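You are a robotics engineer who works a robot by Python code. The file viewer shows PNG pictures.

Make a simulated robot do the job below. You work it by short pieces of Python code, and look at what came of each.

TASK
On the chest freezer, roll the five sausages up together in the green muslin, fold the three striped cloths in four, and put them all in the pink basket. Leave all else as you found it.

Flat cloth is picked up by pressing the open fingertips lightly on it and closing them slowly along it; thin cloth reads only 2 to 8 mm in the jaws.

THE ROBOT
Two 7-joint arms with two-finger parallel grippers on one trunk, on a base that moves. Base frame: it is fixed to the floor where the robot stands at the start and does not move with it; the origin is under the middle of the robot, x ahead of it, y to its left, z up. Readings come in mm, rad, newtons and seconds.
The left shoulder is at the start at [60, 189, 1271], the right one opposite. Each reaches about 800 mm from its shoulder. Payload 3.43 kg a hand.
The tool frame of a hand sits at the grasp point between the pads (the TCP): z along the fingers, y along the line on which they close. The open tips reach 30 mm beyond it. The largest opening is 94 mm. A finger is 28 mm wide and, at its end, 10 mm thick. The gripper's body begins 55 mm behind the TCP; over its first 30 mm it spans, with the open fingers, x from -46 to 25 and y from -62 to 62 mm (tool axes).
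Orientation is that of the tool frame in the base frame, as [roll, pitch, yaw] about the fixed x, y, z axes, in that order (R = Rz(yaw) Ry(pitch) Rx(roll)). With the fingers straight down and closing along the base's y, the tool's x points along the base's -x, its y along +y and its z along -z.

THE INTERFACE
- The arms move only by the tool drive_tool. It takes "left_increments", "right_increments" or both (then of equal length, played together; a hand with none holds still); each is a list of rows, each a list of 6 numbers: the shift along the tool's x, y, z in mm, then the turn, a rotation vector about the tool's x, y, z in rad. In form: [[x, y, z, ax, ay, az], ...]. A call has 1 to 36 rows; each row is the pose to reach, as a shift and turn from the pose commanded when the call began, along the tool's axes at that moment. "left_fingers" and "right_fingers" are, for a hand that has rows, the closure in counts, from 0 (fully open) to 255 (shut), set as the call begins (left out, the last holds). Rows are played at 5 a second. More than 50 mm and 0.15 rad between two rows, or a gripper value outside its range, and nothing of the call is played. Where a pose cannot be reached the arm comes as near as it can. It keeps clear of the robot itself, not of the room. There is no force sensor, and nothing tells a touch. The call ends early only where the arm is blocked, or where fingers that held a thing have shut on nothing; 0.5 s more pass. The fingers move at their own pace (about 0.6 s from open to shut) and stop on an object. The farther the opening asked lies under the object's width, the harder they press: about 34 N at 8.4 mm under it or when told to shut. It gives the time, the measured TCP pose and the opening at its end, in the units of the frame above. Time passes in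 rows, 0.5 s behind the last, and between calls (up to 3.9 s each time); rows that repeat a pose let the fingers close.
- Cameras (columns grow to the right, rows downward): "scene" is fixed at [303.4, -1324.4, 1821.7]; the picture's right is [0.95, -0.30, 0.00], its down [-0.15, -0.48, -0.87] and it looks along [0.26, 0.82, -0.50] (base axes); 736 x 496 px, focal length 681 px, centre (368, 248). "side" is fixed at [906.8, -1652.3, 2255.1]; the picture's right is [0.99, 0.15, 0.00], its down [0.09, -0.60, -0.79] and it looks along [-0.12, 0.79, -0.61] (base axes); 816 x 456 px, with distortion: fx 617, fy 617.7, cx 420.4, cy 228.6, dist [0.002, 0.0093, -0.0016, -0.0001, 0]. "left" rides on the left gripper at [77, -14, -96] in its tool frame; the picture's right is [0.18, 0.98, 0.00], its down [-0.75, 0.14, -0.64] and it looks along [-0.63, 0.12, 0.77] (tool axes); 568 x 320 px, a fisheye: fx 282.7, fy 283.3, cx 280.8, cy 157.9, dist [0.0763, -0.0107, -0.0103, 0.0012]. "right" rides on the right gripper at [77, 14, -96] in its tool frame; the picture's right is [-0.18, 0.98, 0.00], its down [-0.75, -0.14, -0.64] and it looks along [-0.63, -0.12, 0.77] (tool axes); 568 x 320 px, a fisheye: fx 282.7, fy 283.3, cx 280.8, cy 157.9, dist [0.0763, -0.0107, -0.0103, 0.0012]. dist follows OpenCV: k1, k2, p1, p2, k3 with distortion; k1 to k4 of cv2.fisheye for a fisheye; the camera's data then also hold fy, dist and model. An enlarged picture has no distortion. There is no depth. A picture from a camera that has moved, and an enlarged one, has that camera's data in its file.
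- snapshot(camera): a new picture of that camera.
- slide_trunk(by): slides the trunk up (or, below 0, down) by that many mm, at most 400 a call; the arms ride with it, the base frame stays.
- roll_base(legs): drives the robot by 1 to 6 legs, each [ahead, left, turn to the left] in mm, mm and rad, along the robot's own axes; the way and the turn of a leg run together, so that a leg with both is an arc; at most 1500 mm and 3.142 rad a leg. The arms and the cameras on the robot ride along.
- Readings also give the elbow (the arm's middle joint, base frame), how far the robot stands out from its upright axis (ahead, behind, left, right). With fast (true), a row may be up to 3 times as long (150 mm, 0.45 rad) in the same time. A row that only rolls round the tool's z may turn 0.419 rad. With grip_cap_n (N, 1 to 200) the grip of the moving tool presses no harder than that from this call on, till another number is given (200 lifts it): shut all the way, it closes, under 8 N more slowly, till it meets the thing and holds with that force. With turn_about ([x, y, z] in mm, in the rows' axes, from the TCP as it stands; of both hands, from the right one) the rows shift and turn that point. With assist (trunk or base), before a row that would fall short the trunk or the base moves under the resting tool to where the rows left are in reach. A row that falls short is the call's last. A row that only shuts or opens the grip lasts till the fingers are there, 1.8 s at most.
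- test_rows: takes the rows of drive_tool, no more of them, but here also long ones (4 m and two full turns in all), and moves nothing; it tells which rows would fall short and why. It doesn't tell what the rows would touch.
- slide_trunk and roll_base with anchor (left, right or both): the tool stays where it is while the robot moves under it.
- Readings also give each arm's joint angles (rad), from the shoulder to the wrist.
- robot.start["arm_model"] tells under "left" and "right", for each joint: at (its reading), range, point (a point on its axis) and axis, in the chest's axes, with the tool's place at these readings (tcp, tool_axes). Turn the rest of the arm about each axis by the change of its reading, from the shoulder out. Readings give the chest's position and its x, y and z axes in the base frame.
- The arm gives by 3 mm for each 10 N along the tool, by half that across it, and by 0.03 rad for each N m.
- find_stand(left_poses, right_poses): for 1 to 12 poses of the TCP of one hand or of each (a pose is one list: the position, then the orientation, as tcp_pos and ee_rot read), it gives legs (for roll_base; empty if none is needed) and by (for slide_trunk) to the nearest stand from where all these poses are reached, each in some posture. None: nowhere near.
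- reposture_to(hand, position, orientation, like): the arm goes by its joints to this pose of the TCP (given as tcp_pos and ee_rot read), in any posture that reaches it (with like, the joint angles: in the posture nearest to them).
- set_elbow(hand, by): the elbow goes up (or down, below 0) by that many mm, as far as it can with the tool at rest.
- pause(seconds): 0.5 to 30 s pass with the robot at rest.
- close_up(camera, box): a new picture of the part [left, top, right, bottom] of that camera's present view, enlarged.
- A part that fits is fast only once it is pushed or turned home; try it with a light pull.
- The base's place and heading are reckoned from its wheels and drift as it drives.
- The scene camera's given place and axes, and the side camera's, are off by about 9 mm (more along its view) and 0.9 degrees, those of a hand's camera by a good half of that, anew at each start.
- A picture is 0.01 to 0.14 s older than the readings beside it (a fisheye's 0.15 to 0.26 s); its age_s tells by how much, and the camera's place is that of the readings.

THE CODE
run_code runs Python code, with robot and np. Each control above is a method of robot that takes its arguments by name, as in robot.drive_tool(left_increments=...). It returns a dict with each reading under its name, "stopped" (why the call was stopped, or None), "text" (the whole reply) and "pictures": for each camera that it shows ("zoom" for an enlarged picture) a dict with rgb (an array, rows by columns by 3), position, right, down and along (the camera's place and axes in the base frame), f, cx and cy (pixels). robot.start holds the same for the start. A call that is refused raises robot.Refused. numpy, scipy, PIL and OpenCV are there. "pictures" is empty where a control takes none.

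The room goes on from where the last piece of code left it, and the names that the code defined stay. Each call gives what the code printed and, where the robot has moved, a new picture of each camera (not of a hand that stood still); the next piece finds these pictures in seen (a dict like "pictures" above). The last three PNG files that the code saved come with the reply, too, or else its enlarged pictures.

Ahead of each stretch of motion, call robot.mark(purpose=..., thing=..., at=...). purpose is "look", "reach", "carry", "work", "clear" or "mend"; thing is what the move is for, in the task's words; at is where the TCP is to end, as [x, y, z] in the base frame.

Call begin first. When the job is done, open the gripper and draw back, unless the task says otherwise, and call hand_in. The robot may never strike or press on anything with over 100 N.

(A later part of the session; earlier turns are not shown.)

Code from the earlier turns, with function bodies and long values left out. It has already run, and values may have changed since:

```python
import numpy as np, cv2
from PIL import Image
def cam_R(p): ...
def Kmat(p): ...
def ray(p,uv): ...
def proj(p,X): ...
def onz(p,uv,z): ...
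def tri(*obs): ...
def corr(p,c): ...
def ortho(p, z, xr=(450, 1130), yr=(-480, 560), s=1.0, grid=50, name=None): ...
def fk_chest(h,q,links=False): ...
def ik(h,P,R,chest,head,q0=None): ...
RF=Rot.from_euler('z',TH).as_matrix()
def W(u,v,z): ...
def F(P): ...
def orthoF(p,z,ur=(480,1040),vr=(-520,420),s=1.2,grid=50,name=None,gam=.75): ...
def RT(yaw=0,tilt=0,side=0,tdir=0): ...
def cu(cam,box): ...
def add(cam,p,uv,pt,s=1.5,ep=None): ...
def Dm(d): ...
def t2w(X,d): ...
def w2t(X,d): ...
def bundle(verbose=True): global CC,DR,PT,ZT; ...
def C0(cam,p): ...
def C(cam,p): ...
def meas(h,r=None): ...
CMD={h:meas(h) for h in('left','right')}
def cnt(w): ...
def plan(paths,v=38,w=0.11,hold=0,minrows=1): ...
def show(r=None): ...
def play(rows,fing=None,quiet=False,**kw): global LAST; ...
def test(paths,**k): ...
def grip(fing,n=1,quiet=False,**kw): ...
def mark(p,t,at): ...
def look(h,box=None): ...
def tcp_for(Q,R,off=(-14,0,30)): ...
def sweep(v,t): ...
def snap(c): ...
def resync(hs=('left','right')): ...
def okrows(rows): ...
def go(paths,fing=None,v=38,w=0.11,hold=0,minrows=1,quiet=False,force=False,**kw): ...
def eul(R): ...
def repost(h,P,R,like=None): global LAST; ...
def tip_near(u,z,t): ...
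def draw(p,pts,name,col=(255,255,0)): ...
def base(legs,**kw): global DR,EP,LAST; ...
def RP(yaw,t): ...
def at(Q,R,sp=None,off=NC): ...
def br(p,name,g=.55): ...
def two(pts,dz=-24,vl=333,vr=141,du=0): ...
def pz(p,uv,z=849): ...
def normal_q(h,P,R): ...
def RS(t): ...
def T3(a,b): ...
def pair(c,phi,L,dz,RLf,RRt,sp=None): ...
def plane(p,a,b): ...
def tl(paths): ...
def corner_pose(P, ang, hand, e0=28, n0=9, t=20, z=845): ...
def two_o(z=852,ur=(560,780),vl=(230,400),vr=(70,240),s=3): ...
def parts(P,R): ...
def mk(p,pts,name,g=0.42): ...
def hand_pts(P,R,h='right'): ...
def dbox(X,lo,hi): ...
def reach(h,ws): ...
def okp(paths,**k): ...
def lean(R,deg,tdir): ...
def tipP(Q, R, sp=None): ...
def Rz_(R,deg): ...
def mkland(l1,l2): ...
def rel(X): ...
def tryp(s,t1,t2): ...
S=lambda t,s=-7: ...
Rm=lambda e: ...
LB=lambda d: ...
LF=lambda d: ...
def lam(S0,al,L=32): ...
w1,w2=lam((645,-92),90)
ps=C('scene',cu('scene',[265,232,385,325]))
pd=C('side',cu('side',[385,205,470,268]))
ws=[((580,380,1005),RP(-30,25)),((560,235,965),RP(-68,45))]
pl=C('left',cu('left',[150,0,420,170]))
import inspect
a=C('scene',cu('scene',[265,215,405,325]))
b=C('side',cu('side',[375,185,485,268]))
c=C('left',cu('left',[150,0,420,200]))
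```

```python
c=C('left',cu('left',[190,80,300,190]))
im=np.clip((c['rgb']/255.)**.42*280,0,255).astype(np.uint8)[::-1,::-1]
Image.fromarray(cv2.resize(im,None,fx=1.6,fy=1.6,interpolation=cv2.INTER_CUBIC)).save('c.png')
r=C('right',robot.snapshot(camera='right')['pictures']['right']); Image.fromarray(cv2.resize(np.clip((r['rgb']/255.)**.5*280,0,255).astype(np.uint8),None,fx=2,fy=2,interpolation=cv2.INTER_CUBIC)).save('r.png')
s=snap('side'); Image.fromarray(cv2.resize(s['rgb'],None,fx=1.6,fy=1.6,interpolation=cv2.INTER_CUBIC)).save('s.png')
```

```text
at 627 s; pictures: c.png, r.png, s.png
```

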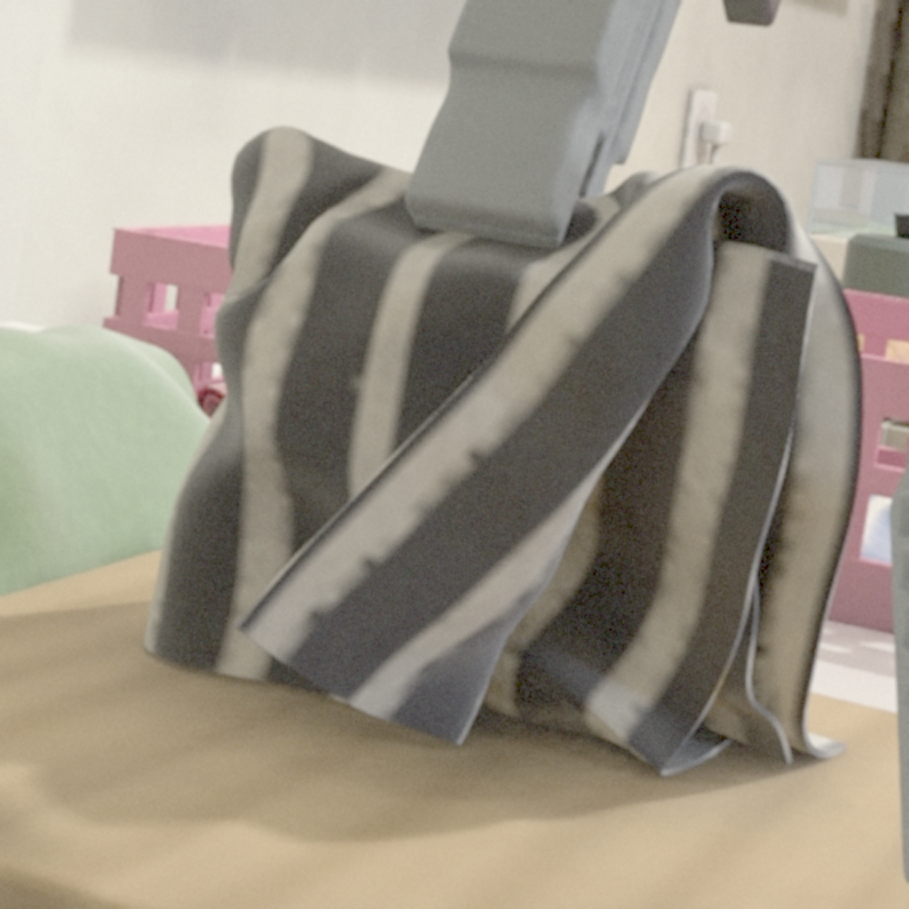

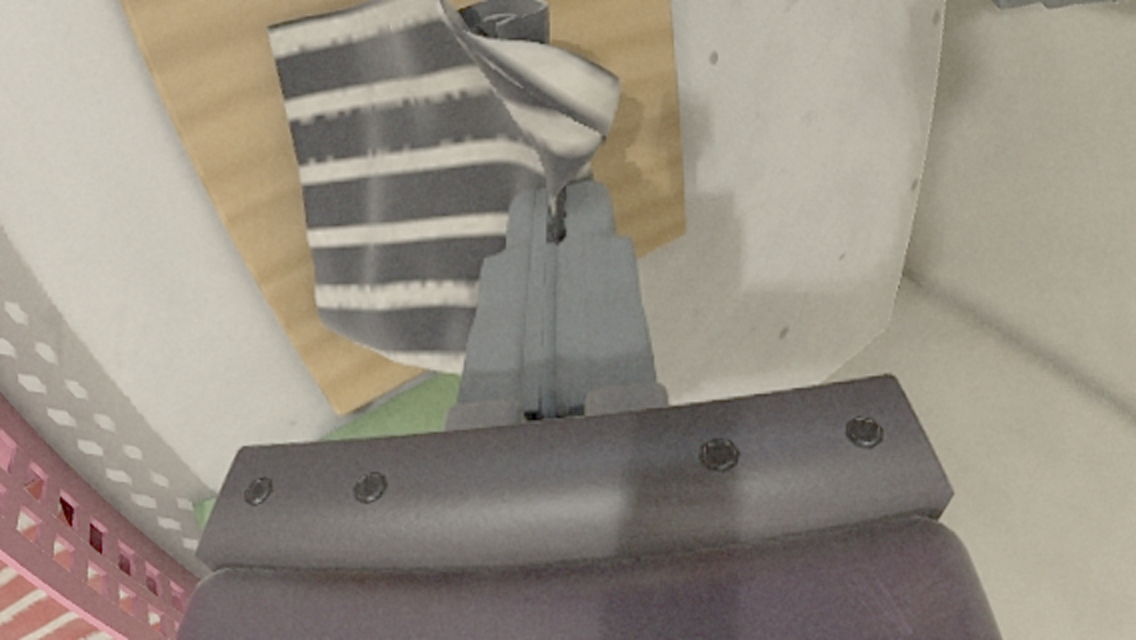

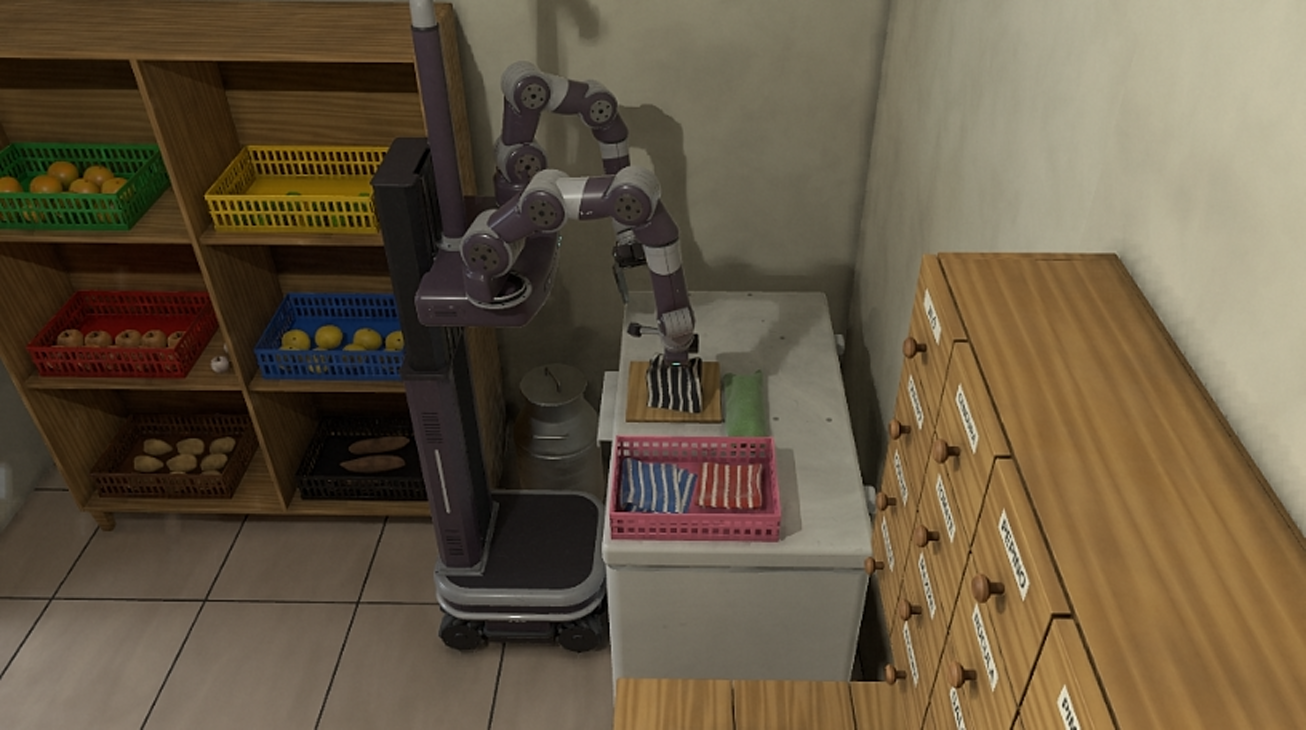

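```python
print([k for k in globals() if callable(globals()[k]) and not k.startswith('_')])
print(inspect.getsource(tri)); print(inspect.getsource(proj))
H_,W_=c['rgb'].shape[:2]; print(H_,W_)
def unrot(x,y,s=1.6): return (W_-1-x/s,H_-1-y/s)
def rayF(p,uv):
    d=np.array(p['along'])+np.array(p['right'])*(uv[0]-p['cx'])/p['f']+np.array(p['down'])*(uv[1]-p['cy'])/p['f']
    return F(np.array(p['position'])),RF.T@d
def onF(p,uv,ax,val):
    o,d=rayF(p,uv); t=(val-o[ax])/d[ax]; return np.round(o+d*t,0)
pts={'flapcorner':(243,628),'flapfoldbot':(465,742),'Bfoldside_bot':(148,652),'Binner corner':(662,773),'flap edge mid':(470,378),'cuff top':(720,168),'cuff fold':(718,230),'fold mid':(610,460),'finger L':(410,215),'finger R':(555,245),'Aouter corner':(845,750)}
for k,xy in pts.items():
    uv=unrot(*xy); print(k,'z860',onF(c,uv,2,860),'v=-30',onF(c,uv,1,-30),'v=-10',onF(c,uv,1,-10),'v=10',onF(c,uv,1,10))
```

```text
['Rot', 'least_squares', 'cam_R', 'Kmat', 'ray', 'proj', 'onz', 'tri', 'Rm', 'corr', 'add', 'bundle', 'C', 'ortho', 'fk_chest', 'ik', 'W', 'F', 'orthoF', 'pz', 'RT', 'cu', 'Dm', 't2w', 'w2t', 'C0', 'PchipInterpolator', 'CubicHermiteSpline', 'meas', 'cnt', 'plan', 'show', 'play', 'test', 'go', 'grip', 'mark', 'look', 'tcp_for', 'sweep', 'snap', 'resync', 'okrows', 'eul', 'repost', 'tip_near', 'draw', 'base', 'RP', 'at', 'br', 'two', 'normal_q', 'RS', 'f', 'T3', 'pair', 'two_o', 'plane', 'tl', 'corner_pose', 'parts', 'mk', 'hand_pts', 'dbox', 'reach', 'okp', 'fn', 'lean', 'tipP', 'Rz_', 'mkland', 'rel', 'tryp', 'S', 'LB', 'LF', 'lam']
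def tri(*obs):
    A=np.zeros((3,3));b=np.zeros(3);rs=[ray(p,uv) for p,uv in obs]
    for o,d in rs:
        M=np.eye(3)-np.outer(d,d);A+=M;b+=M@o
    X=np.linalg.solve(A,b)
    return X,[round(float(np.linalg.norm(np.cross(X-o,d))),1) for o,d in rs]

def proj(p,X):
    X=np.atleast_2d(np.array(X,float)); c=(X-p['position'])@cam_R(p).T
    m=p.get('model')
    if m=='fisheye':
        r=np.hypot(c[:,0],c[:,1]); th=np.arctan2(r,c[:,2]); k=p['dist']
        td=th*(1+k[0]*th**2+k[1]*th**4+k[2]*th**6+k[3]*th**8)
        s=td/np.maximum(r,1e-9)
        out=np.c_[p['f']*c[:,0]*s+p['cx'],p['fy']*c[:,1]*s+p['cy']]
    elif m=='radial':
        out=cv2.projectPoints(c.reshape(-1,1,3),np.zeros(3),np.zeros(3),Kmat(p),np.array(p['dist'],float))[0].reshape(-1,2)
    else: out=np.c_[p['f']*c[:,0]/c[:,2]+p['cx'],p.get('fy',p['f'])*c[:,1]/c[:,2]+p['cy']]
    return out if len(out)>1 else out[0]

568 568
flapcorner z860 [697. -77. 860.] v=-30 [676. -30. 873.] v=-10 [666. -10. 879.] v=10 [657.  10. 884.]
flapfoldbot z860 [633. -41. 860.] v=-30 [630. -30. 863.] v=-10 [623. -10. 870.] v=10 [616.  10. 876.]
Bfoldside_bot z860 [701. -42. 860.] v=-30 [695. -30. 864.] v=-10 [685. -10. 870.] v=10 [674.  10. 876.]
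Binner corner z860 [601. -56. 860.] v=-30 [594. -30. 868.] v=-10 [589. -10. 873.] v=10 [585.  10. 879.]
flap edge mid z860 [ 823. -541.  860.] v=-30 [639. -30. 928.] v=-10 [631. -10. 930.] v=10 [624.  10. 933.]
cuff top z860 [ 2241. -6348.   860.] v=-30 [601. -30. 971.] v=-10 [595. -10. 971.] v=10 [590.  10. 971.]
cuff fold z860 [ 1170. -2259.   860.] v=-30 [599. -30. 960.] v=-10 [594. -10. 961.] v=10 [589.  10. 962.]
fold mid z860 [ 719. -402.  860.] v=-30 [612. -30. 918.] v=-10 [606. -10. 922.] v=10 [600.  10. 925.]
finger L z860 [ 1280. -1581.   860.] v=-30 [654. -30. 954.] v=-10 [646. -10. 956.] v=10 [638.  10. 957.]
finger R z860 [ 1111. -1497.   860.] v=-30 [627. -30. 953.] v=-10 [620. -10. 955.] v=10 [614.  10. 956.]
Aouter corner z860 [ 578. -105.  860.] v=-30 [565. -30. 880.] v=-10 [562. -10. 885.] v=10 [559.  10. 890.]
at 627 s; pictures: none, as the robot has not moved
```

```python
print(T3((a,(235,197)),(b,(303,192))), T3((a,(235,197)),(c,unrot(720,168))))
print(T3((a,(207,231)),(c,unrot(815,265))),T3((b,(278,216)),(c,unrot(815,265))))
for yaw in (-90,-80,-68,-60,-50):
    R=RP(yaw,45)
    print(yaw, okp({'left':[tipP((675,45,925),R,30),tipP((680,-22,905),R,20),tipP((560,-22,897),R,20)]}))
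```

```text
(array([600.6, -36.5, 970.2]), [1.1, 1.1]) (array([601.6, -36.7, 969.9]), [1.0, 1.0])
(array([583.8, -40.2, 955.8]), [1.3, 1.3]) (array([584.8, -41.8, 956.5]), [0.4, 0.4])
-90 True
-80 True
-68 True
-60 False
-50 False
at 627 s; pictures: scene, side
```

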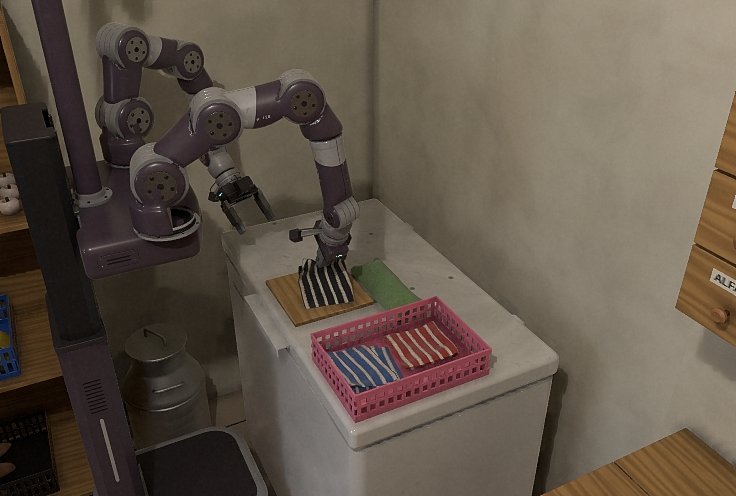

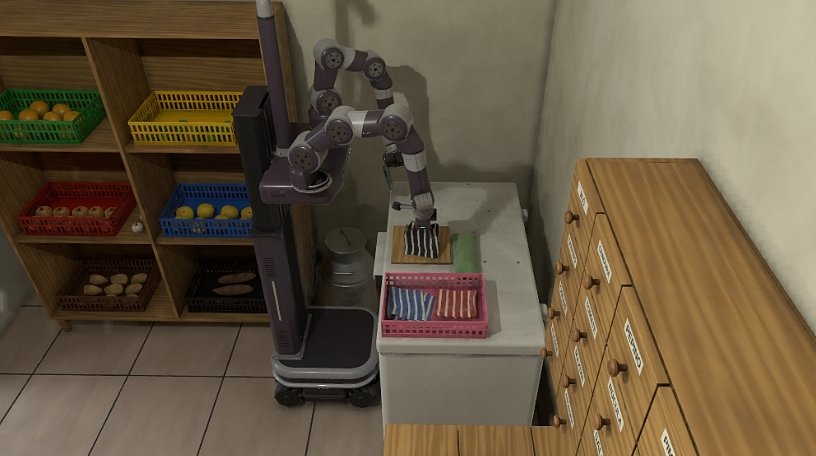

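```python
c_old=c
RL=RP(-90,48)
mark('mend','black striped cloth',(678,55,935))
go({'left':[tipP((640,130,935),RP(-80,46),40),tipP((678,30,914),RL,30)]},fing={'left':0})
def lview(box=[150,0,420,270],name='c.png',s=1.6):
    p=C('left',cu('left',box))
    im=np.clip((p['rgb']/255.)**.42*280,0,255).astype(np.uint8)[::-1,::-1]
    Image.fromarray(cv2.resize(im,None,fx=s,fy=s,interpolation=cv2.INTER_CUBIC)).save(name); return p
c=lview([150,0,420,270])
a=C('scene',cu('scene',[265,215,405,325])); br(a,'a.png',.45)
```

```text
left F [678.5  51.6 935.1] cmd-err [ 0.5 -0.7  1. ] rot [-0.003, -0.0, -0.001] w 9.9 q [-0.17, 0.8, 1.13, 0.78, 1.36, 0.85, -2.57]
right F [645.3 -53.6 975.2] cmd-err [ 0.3 -1.7 -0.2] rot [0.005, -0.0, -0.002] w 2.9 q [0.16, 0.86, 0.35, 1.77, 1.18, 0.61, -1.29]
t 629.0 stopped None chest z 1282.8
at 629 s; pictures: scene, left, side, c.png, a.png
```

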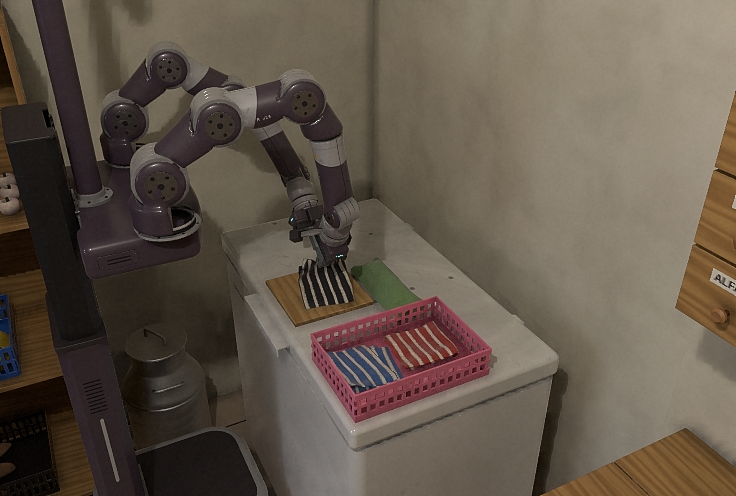

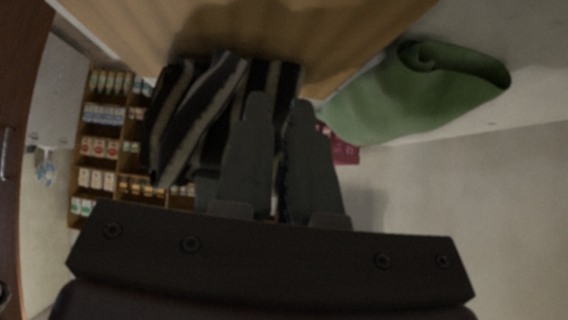

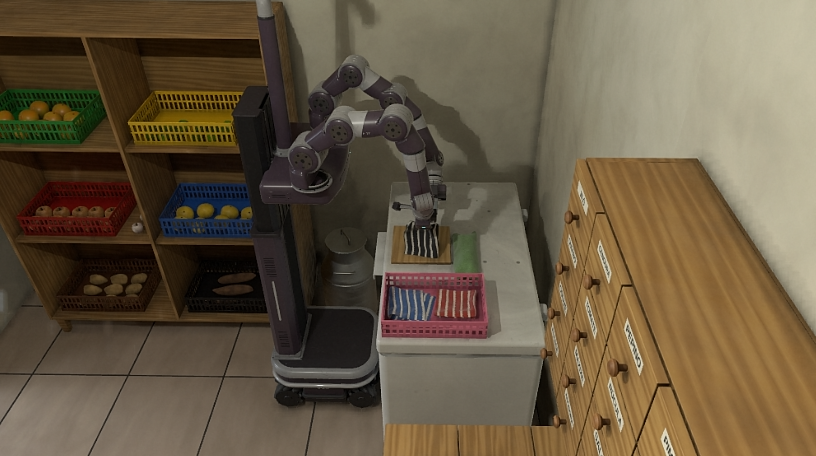

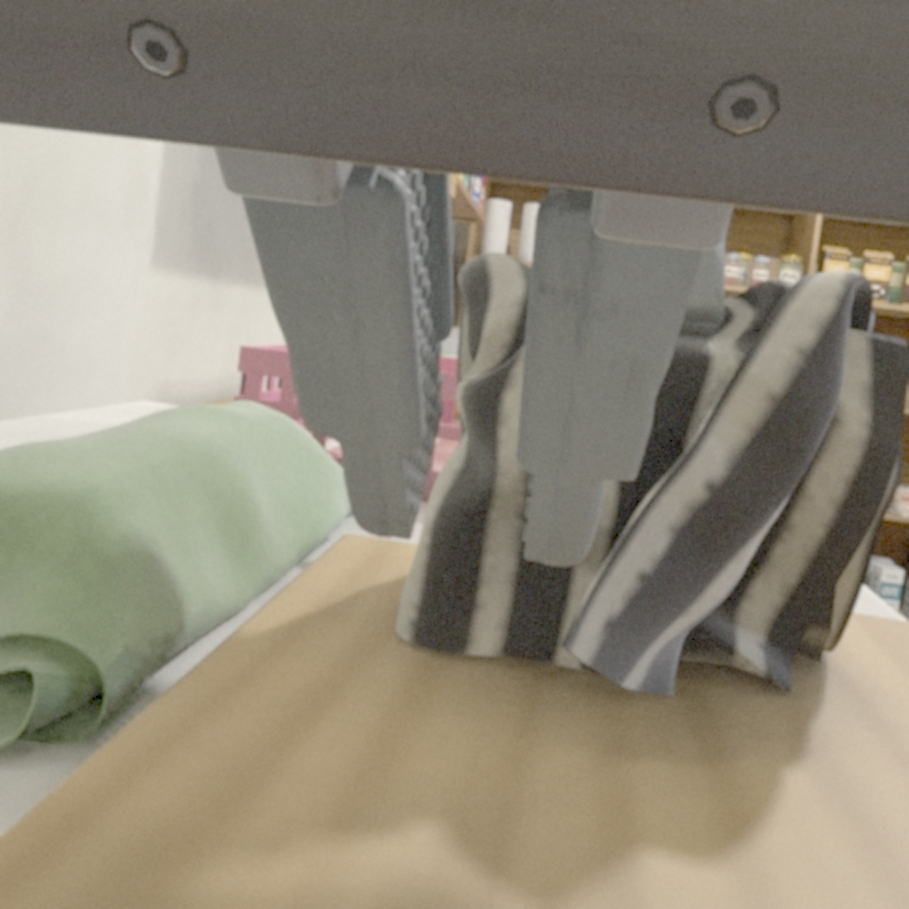

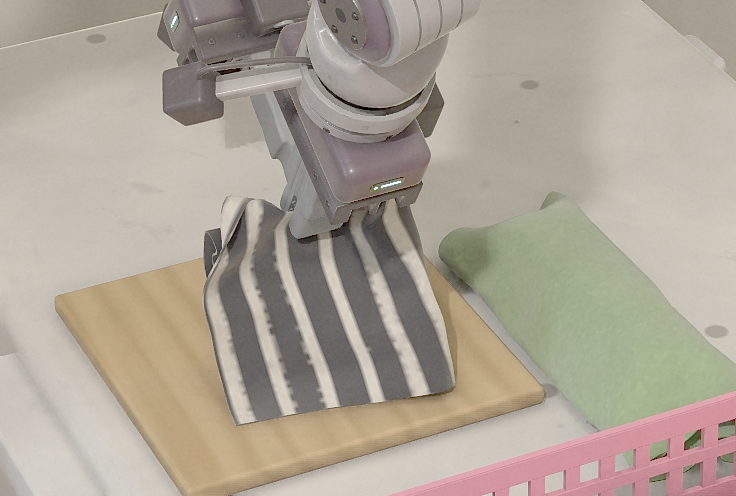

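```python
for k,(p1,p2) in {'flapcorner':((243,628),(565,646)),'flapfoldbot':((465,742),(673,695)),'Bfoldside_bot':((148,652),(398,638)),'Binner corner':((662,773),(790,690)),'notch1':((478,456),(712,487)),'notch2':((372,562),(645,578)),'notch3':((575,342),(780,378)),'cufftop':((720,168),(838,272)),'stripe2 bot':((243,678),(484,657))}.items():
    print(k,T3((c_old,unrot(*p1)),(c,unrot(*p2))))
```

```text
flapcorner (array([657.2,  11.2, 882.8]), [1.6, 1.6])
flapfoldbot (array([628.1, -23.9, 863.2]), [2.1, 2.1])
Bfoldside_bot (array([697.7, -34.3, 860.5]), [1.7, 1.7])
Binner corner (array([596.8, -39.1, 863.3]), [1.6, 1.6])
notch1 (array([629. , -12.5, 915.5]), [1.7, 1.7])
notch2 (array([641.7,  -3.3, 895.4]), [1.8, 1.8])
notch3 (array([616.7, -16.5, 939.5]), [0.7, 0.7])
cufftop (array([602. , -36.6, 969.3]), [1.3, 1.3])
stripe2 bot (array([674.4, -28.8, 862. ]), [2.0, 2.0])
at 629 s; pictures: none, as the robot has not moved
```

```python
mark('mend','black striped cloth',(548,-2,945))
p={'left':[tipP((664,-16,914),RL,25),tipP((625,-21,918),RL,14),tipP((588,-25,924),RL,14),tipP((548,-24,925),RL,14)]}
print(okp(p))
go(p)
c=lview([200,0,470,270])
a=C('scene',cu('scene',[265,215,405,325])); br(a,'a.png',.45)
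b=C('side',cu('side',[375,185,485,268])); br(b,'b.png',.45)
```

```text
True
left F [548.8  -2.5 946.1] cmd-err [ 0.8 -0.8  1. ] rot [-0.0, 0.002, 0.0] w 0.0 q [-0.44, 0.38, 1.54, 1.02, 1.82, 0.77, -2.87]
right F [645.4 -53.7 975.1] cmd-err [ 0.4 -1.8 -0.3] rot [0.005, -0.0, -0.002] w 2.9 q [0.16, 0.84, 0.37, 1.76, 1.17, 0.61, -1.28]
t 632.1 stopped None chest z 1280.7
at 633 s; pictures: scene, left, side, c.png, a.png, b.png
```

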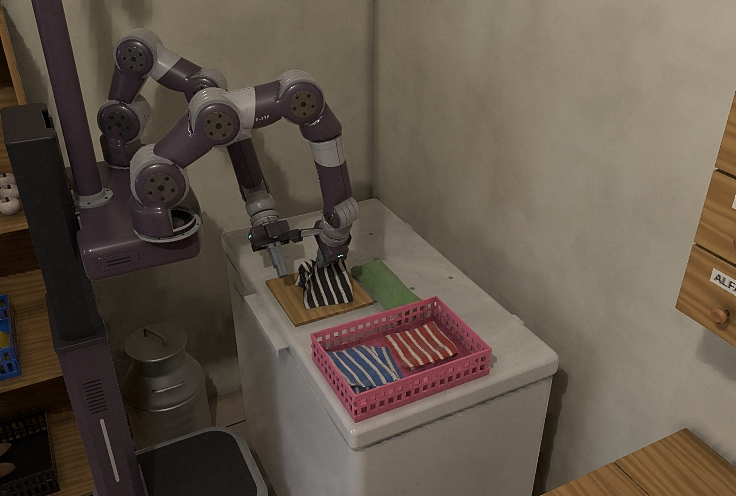

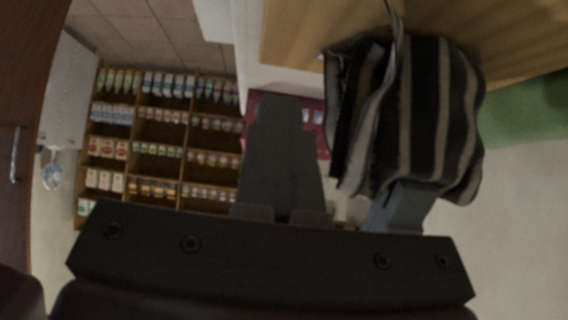

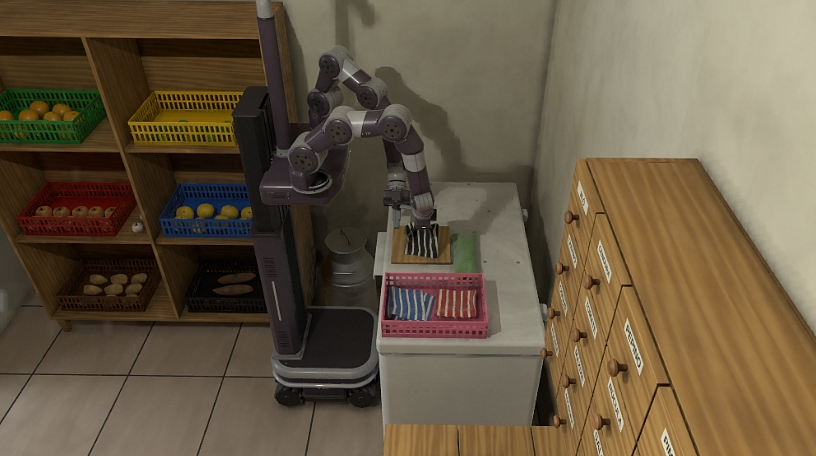

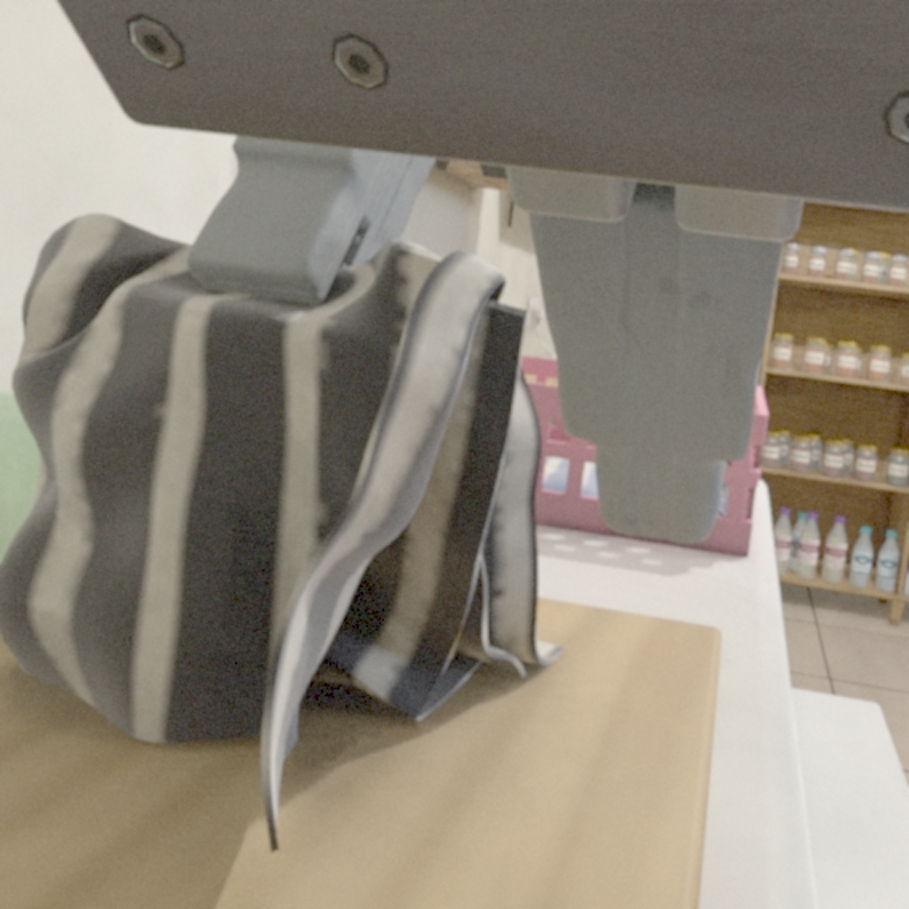

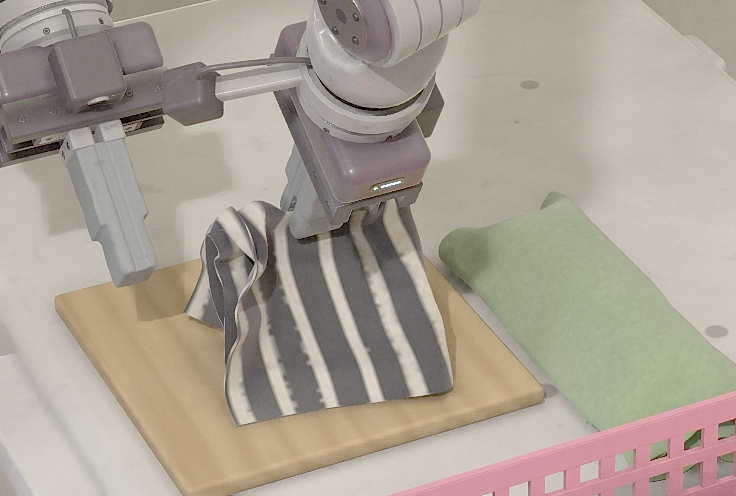

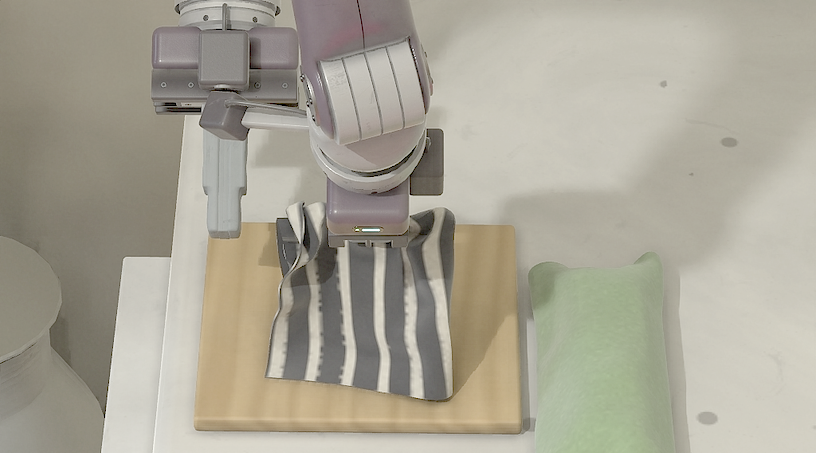

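```python
r=C('right',cu('right',[130,0,400,200])); br(r,'r.png',.45)
print(T3((a,(186,312)),(c,unrot(275,848))))
a2=C('scene',cu('scene',[292,252,337,312])); br(a2,'a.png',.45)
```

```text
(array([590.8,  17.4, 869. ]), [2.7, 2.7])
at 633 s; pictures: r.png, a.png
```

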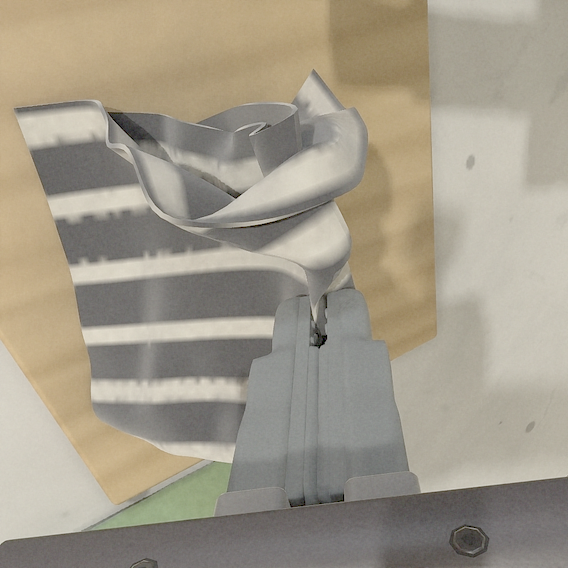

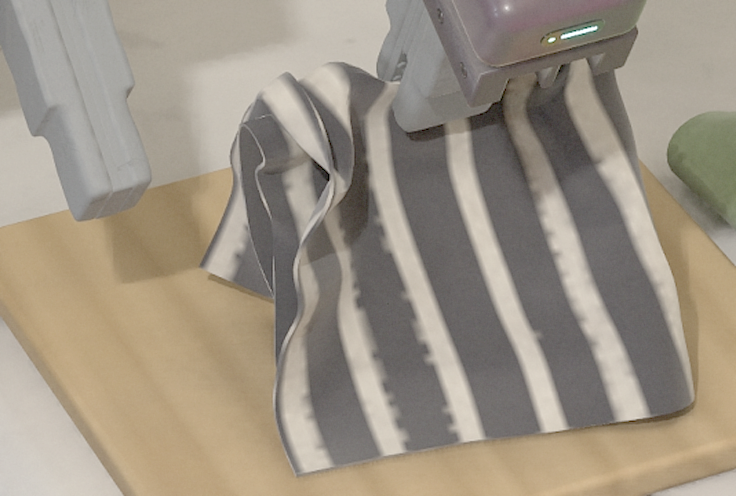

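```python
print('cuff',T3((a2,(290,73)),(c,unrot(455,253))),T3((b,(299,203)),(c,unrot(455,253))))
print('bulge',T3((a2,(335,62)),(c,unrot(400,243))),T3((b,(318,203)),(c,unrot(400,243))))
print('inner top',T3((a2,(242,122)),(c,unrot(523,312))))
print('pleat',T3((a2,(330,175)),(r,(190,222))))
print('cuff B side',T3((r,(365,140)),(c,unrot(405,330))))
# left tip as seen by the fixed cameras
print('left tip',T3((a2,(112,210)),(b,(224,235))), F(CMD['left'][0]+CMD['left'][1][:,2]*30))
```

```text
cuff (array([599.4, -36.4, 962.7]), [0.6, 0.6]) (array([598. , -34.9, 961.9]), [0.4, 0.4])
bulge (array([612.7, -38.3, 963.6]), [0.8, 0.8]) (array([610.2, -35.3, 962.5]), [0.5, 0.5])
inner top (array([583.4, -38.1, 951.9]), [0.0, 0.0])
pleat (array([601.3, -63.9, 943.9]), [1.5, 1.5])
cuff B side (array([597.8, -13.4, 946. ]), [0.4, 0.4])
left tip (array([548.2, -18.5, 921.6]), [1.0, 1.0]) [548. -24. 925.]
at 633 s; pictures: none, as the robot has not moved
```

```python
RL2=RP(-90,56)
mark('mend','black striped cloth',(555,-18,966))
p={'left':[tipP((560,-18,975),RP(-90,53),25),tipP((604,-38,988),RL2,20),tipP((611,-44,967),RL2,12),tipP((590,-45,958),RL2,10),tipP((555,-43,949),RL2,12)]}
print(okp(p))
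go(p)
c=lview([200,0,470,270])
a2=C('scene',cu('scene',[282,245,357,312])); br(a2,'a.png',.45)
r=C('right',cu('right',[130,0,400,200])); br(r,'r.png',.45)
```

```text
True
left F [555.3 -18.8 966.6] cmd-err [ 0.3 -0.7  0.8] rot [-0.002, 0.002, -0.003] w 0.0 q [-0.42, 0.42, 1.52, 0.99, 1.85, 0.91, -2.9]
right F [645.5 -53.7 975.1] cmd-err [ 0.5 -1.8 -0.3] rot [0.005, -0.0, -0.001] w 2.9 q [0.16, 0.84, 0.39, 1.74, 1.17, 0.61, -1.28]
t 635.6 stopped None chest z 1283.4
at 636 s; pictures: scene, left, side, c.png, a.png, r.png
```

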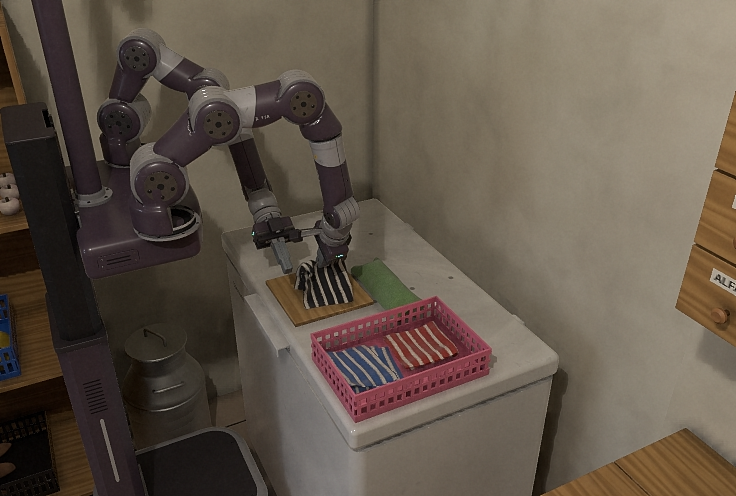

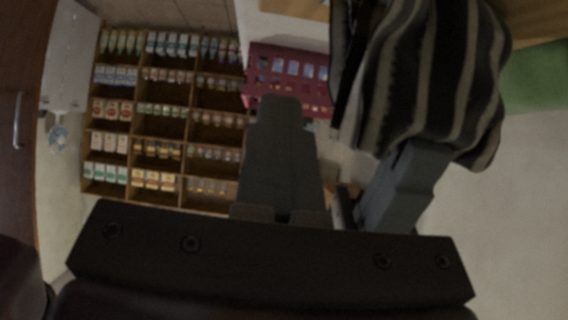

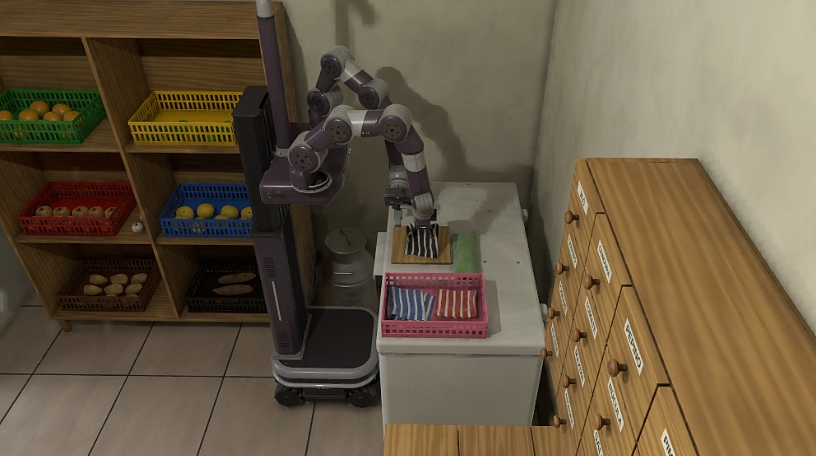

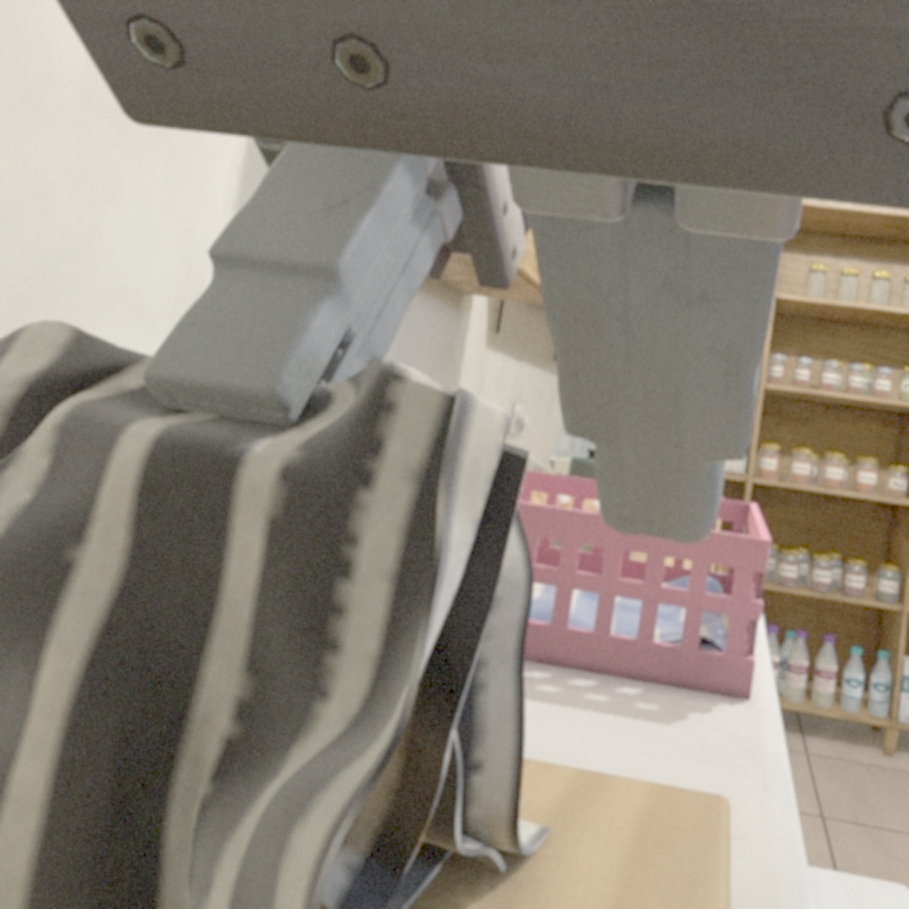

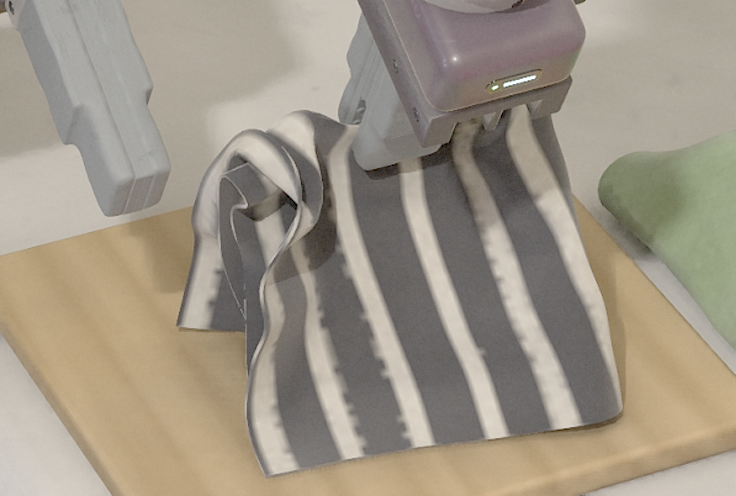

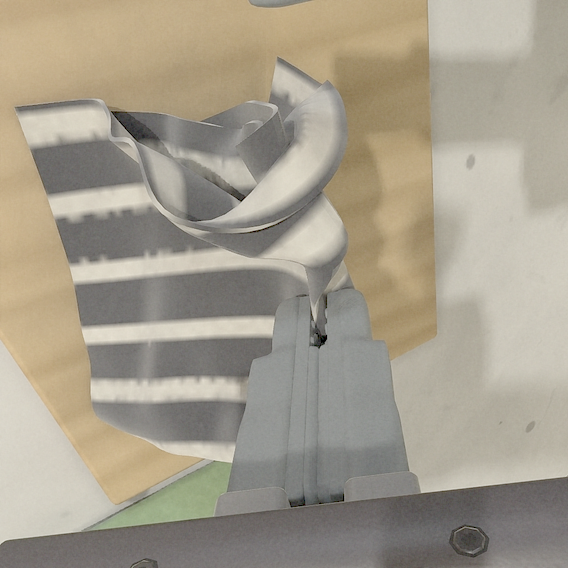

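```python
print('corner',T3((a2,(178,326)),(r,(277,58))))
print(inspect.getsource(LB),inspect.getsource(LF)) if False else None
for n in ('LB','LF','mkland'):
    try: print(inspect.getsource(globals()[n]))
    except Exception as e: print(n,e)
print(np.round(RF.T@LB(10),2), np.round(RF.T@LF(10),2))
R9=RT(90)
for name,R in (('up',R9),('fing->+u 15',lean(R9,15,0)),('fing->-u 5',lean(R9,5,180)),('fing->-u 15',lean(R9,15,180)),('fing->+u 25',lean(R9,25,0))):
    print(name,[reach('right',[tipP((645,-100,1050),RT(30)),tipP((u,-328,1060),R),tipP((u,-328,z),R)]) for u,z in ((790,975),(770,971),(712,967),(650,940),(596,880))])
sb=C('side',cu('side',[378,270,495,337])); orthoF(sb,860,ur=(500,860),vr=(-480,-230),s=2.6,grid=50,name='o.png')
```

```text
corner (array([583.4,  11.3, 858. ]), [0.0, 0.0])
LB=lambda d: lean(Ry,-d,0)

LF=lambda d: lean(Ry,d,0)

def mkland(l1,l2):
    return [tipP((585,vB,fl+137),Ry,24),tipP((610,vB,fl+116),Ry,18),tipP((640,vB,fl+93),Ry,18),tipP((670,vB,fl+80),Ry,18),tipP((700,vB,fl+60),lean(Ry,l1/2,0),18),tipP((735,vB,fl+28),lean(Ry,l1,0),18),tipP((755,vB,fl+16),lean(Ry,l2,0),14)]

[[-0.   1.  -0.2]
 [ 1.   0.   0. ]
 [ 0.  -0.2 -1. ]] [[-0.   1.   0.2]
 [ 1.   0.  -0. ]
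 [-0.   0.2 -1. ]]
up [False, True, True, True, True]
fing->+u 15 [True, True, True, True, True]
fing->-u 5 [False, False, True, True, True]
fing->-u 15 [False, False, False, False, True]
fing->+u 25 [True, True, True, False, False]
at 636 s; pictures: scene, side, o.png
```

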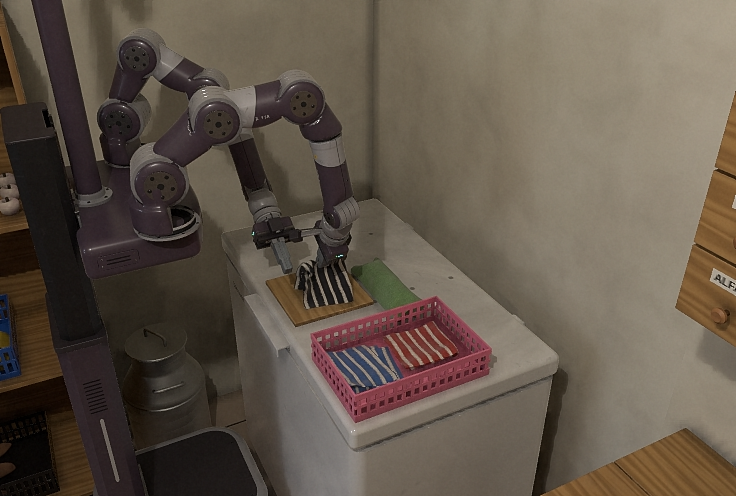

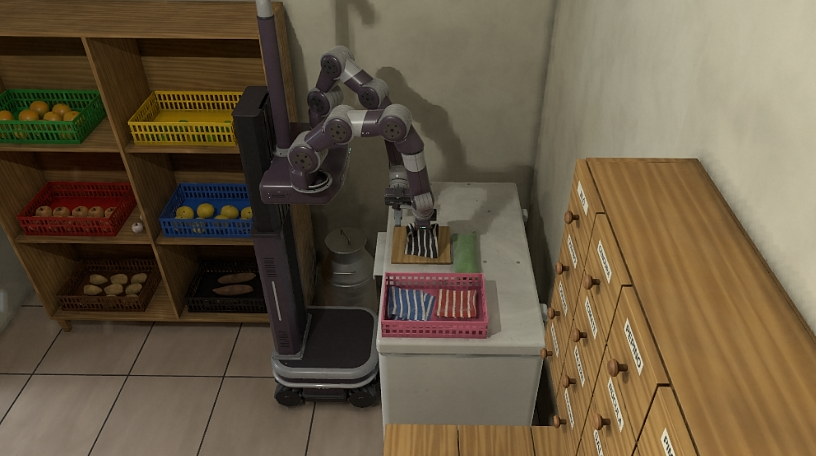

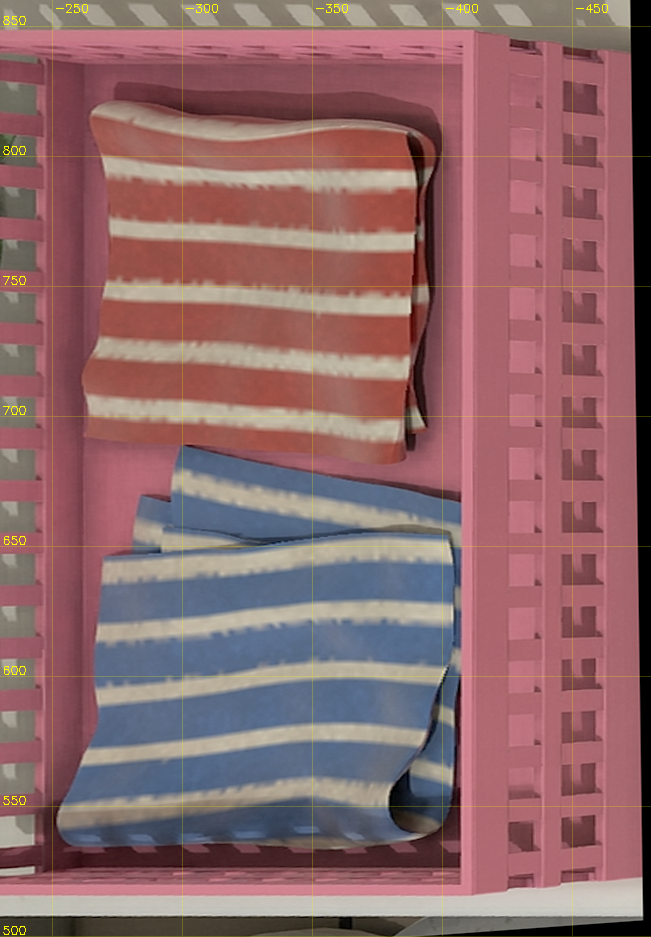

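```python
mark('carry','black striped cloth',(648,-55,1050))
Rr=CMD['right'][1]
p={'left':[tipP((556,30,962),RL2,40),tipP((565,120,975),RP(-80,58),40),tipP((575,150,985),RP(-76,58),40)],
   'right':[tipP((645,-38,954),lean(RT(0),31,90),12),tipP((646,-48,985),lean(RT(0),16,90),14),tipP((648,-55,1020),RT(0),16)]}
print(okp(p))
go(p)
c=lview([170,0,400,230])
a2=C('scene',cu('scene',[272,215,377,312])); br(a2,'a.png',.45)
r=C('right',cu('right',[130,0,400,200])); br(r,'r.png',.45)
```

```text
False
Traceback (most recent call last):
  File "code292", line 6, in <module>
    go(p)
    ~~^^^
  File "code37", line 14, in go
    if not ok and not force: raise RuntimeError('not played: '+txt)
                             ^^^^^^^^^^^^^^^^^^^^^^^^^^^^^^^^^^^^^^
RuntimeError: not played: left hand would fall short: row 5, 6, 7, 8, 9 (row 5: joint 6, 7 at its end (1 is at the shoulder); short by 13.0 mm and 0.052 rad; another posture of the arm reaches the last pose; with assist the robot looks for a place from which the rows are in reach)
at 636 s; pictures: scene, side
```

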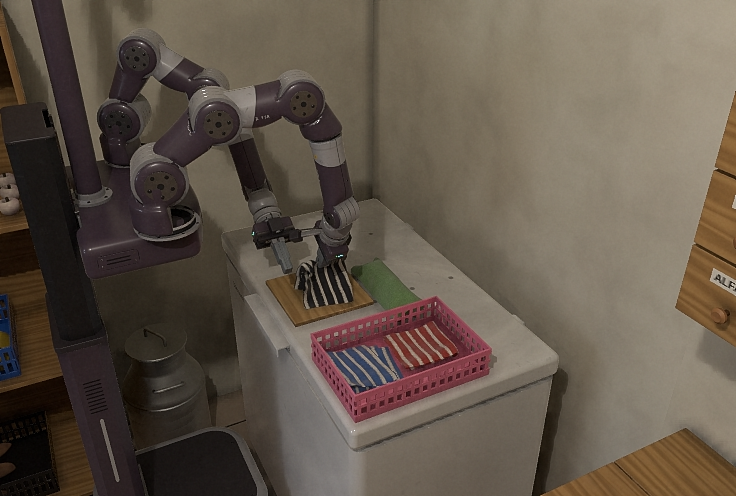

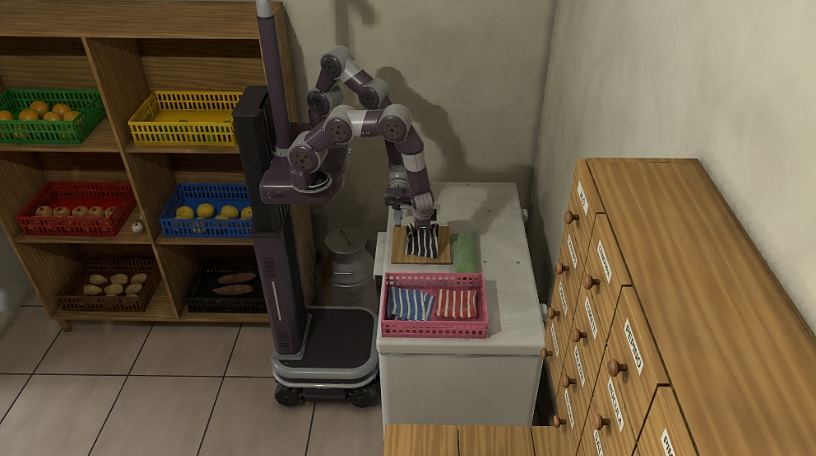

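```python
p['left']=[tipP((558,30,960),RP(-90,52),40),tipP((575,120,972),RP(-86,48),40),tipP((590,150,980),RP(-84,47),40)]
print(okp(p))
go(p)
c=lview([170,0,420,250])
a2=C('scene',cu('scene',[272,215,377,312])); br(a2,'a.png',.45)
r=C('right',cu('right',[130,0,400,200])); br(r,'r.png',.45)
```

```text
True
left F [ 587.4  172.2 1001. ] cmd-err [-0.3  0.4  0.5] rot [-0.002, -0.001, 0.002] w 0.0 q [0.18, 0.19, 1.44, 1.26, 1.29, 0.87, -2.82]
right F [ 648.1  -56.  1049.8] cmd-err [ 0.1 -1.  -0.2] rot [0.008, 0.0, 0.003] w 2.9 q [-0.14, 0.7, 0.06, 2.04, 0.02, 0.35, 0.12]
t 638.1 stopped None chest z 1283.5
at 639 s; pictures: scene, right, left, side, c.png, a.png, r.png
```

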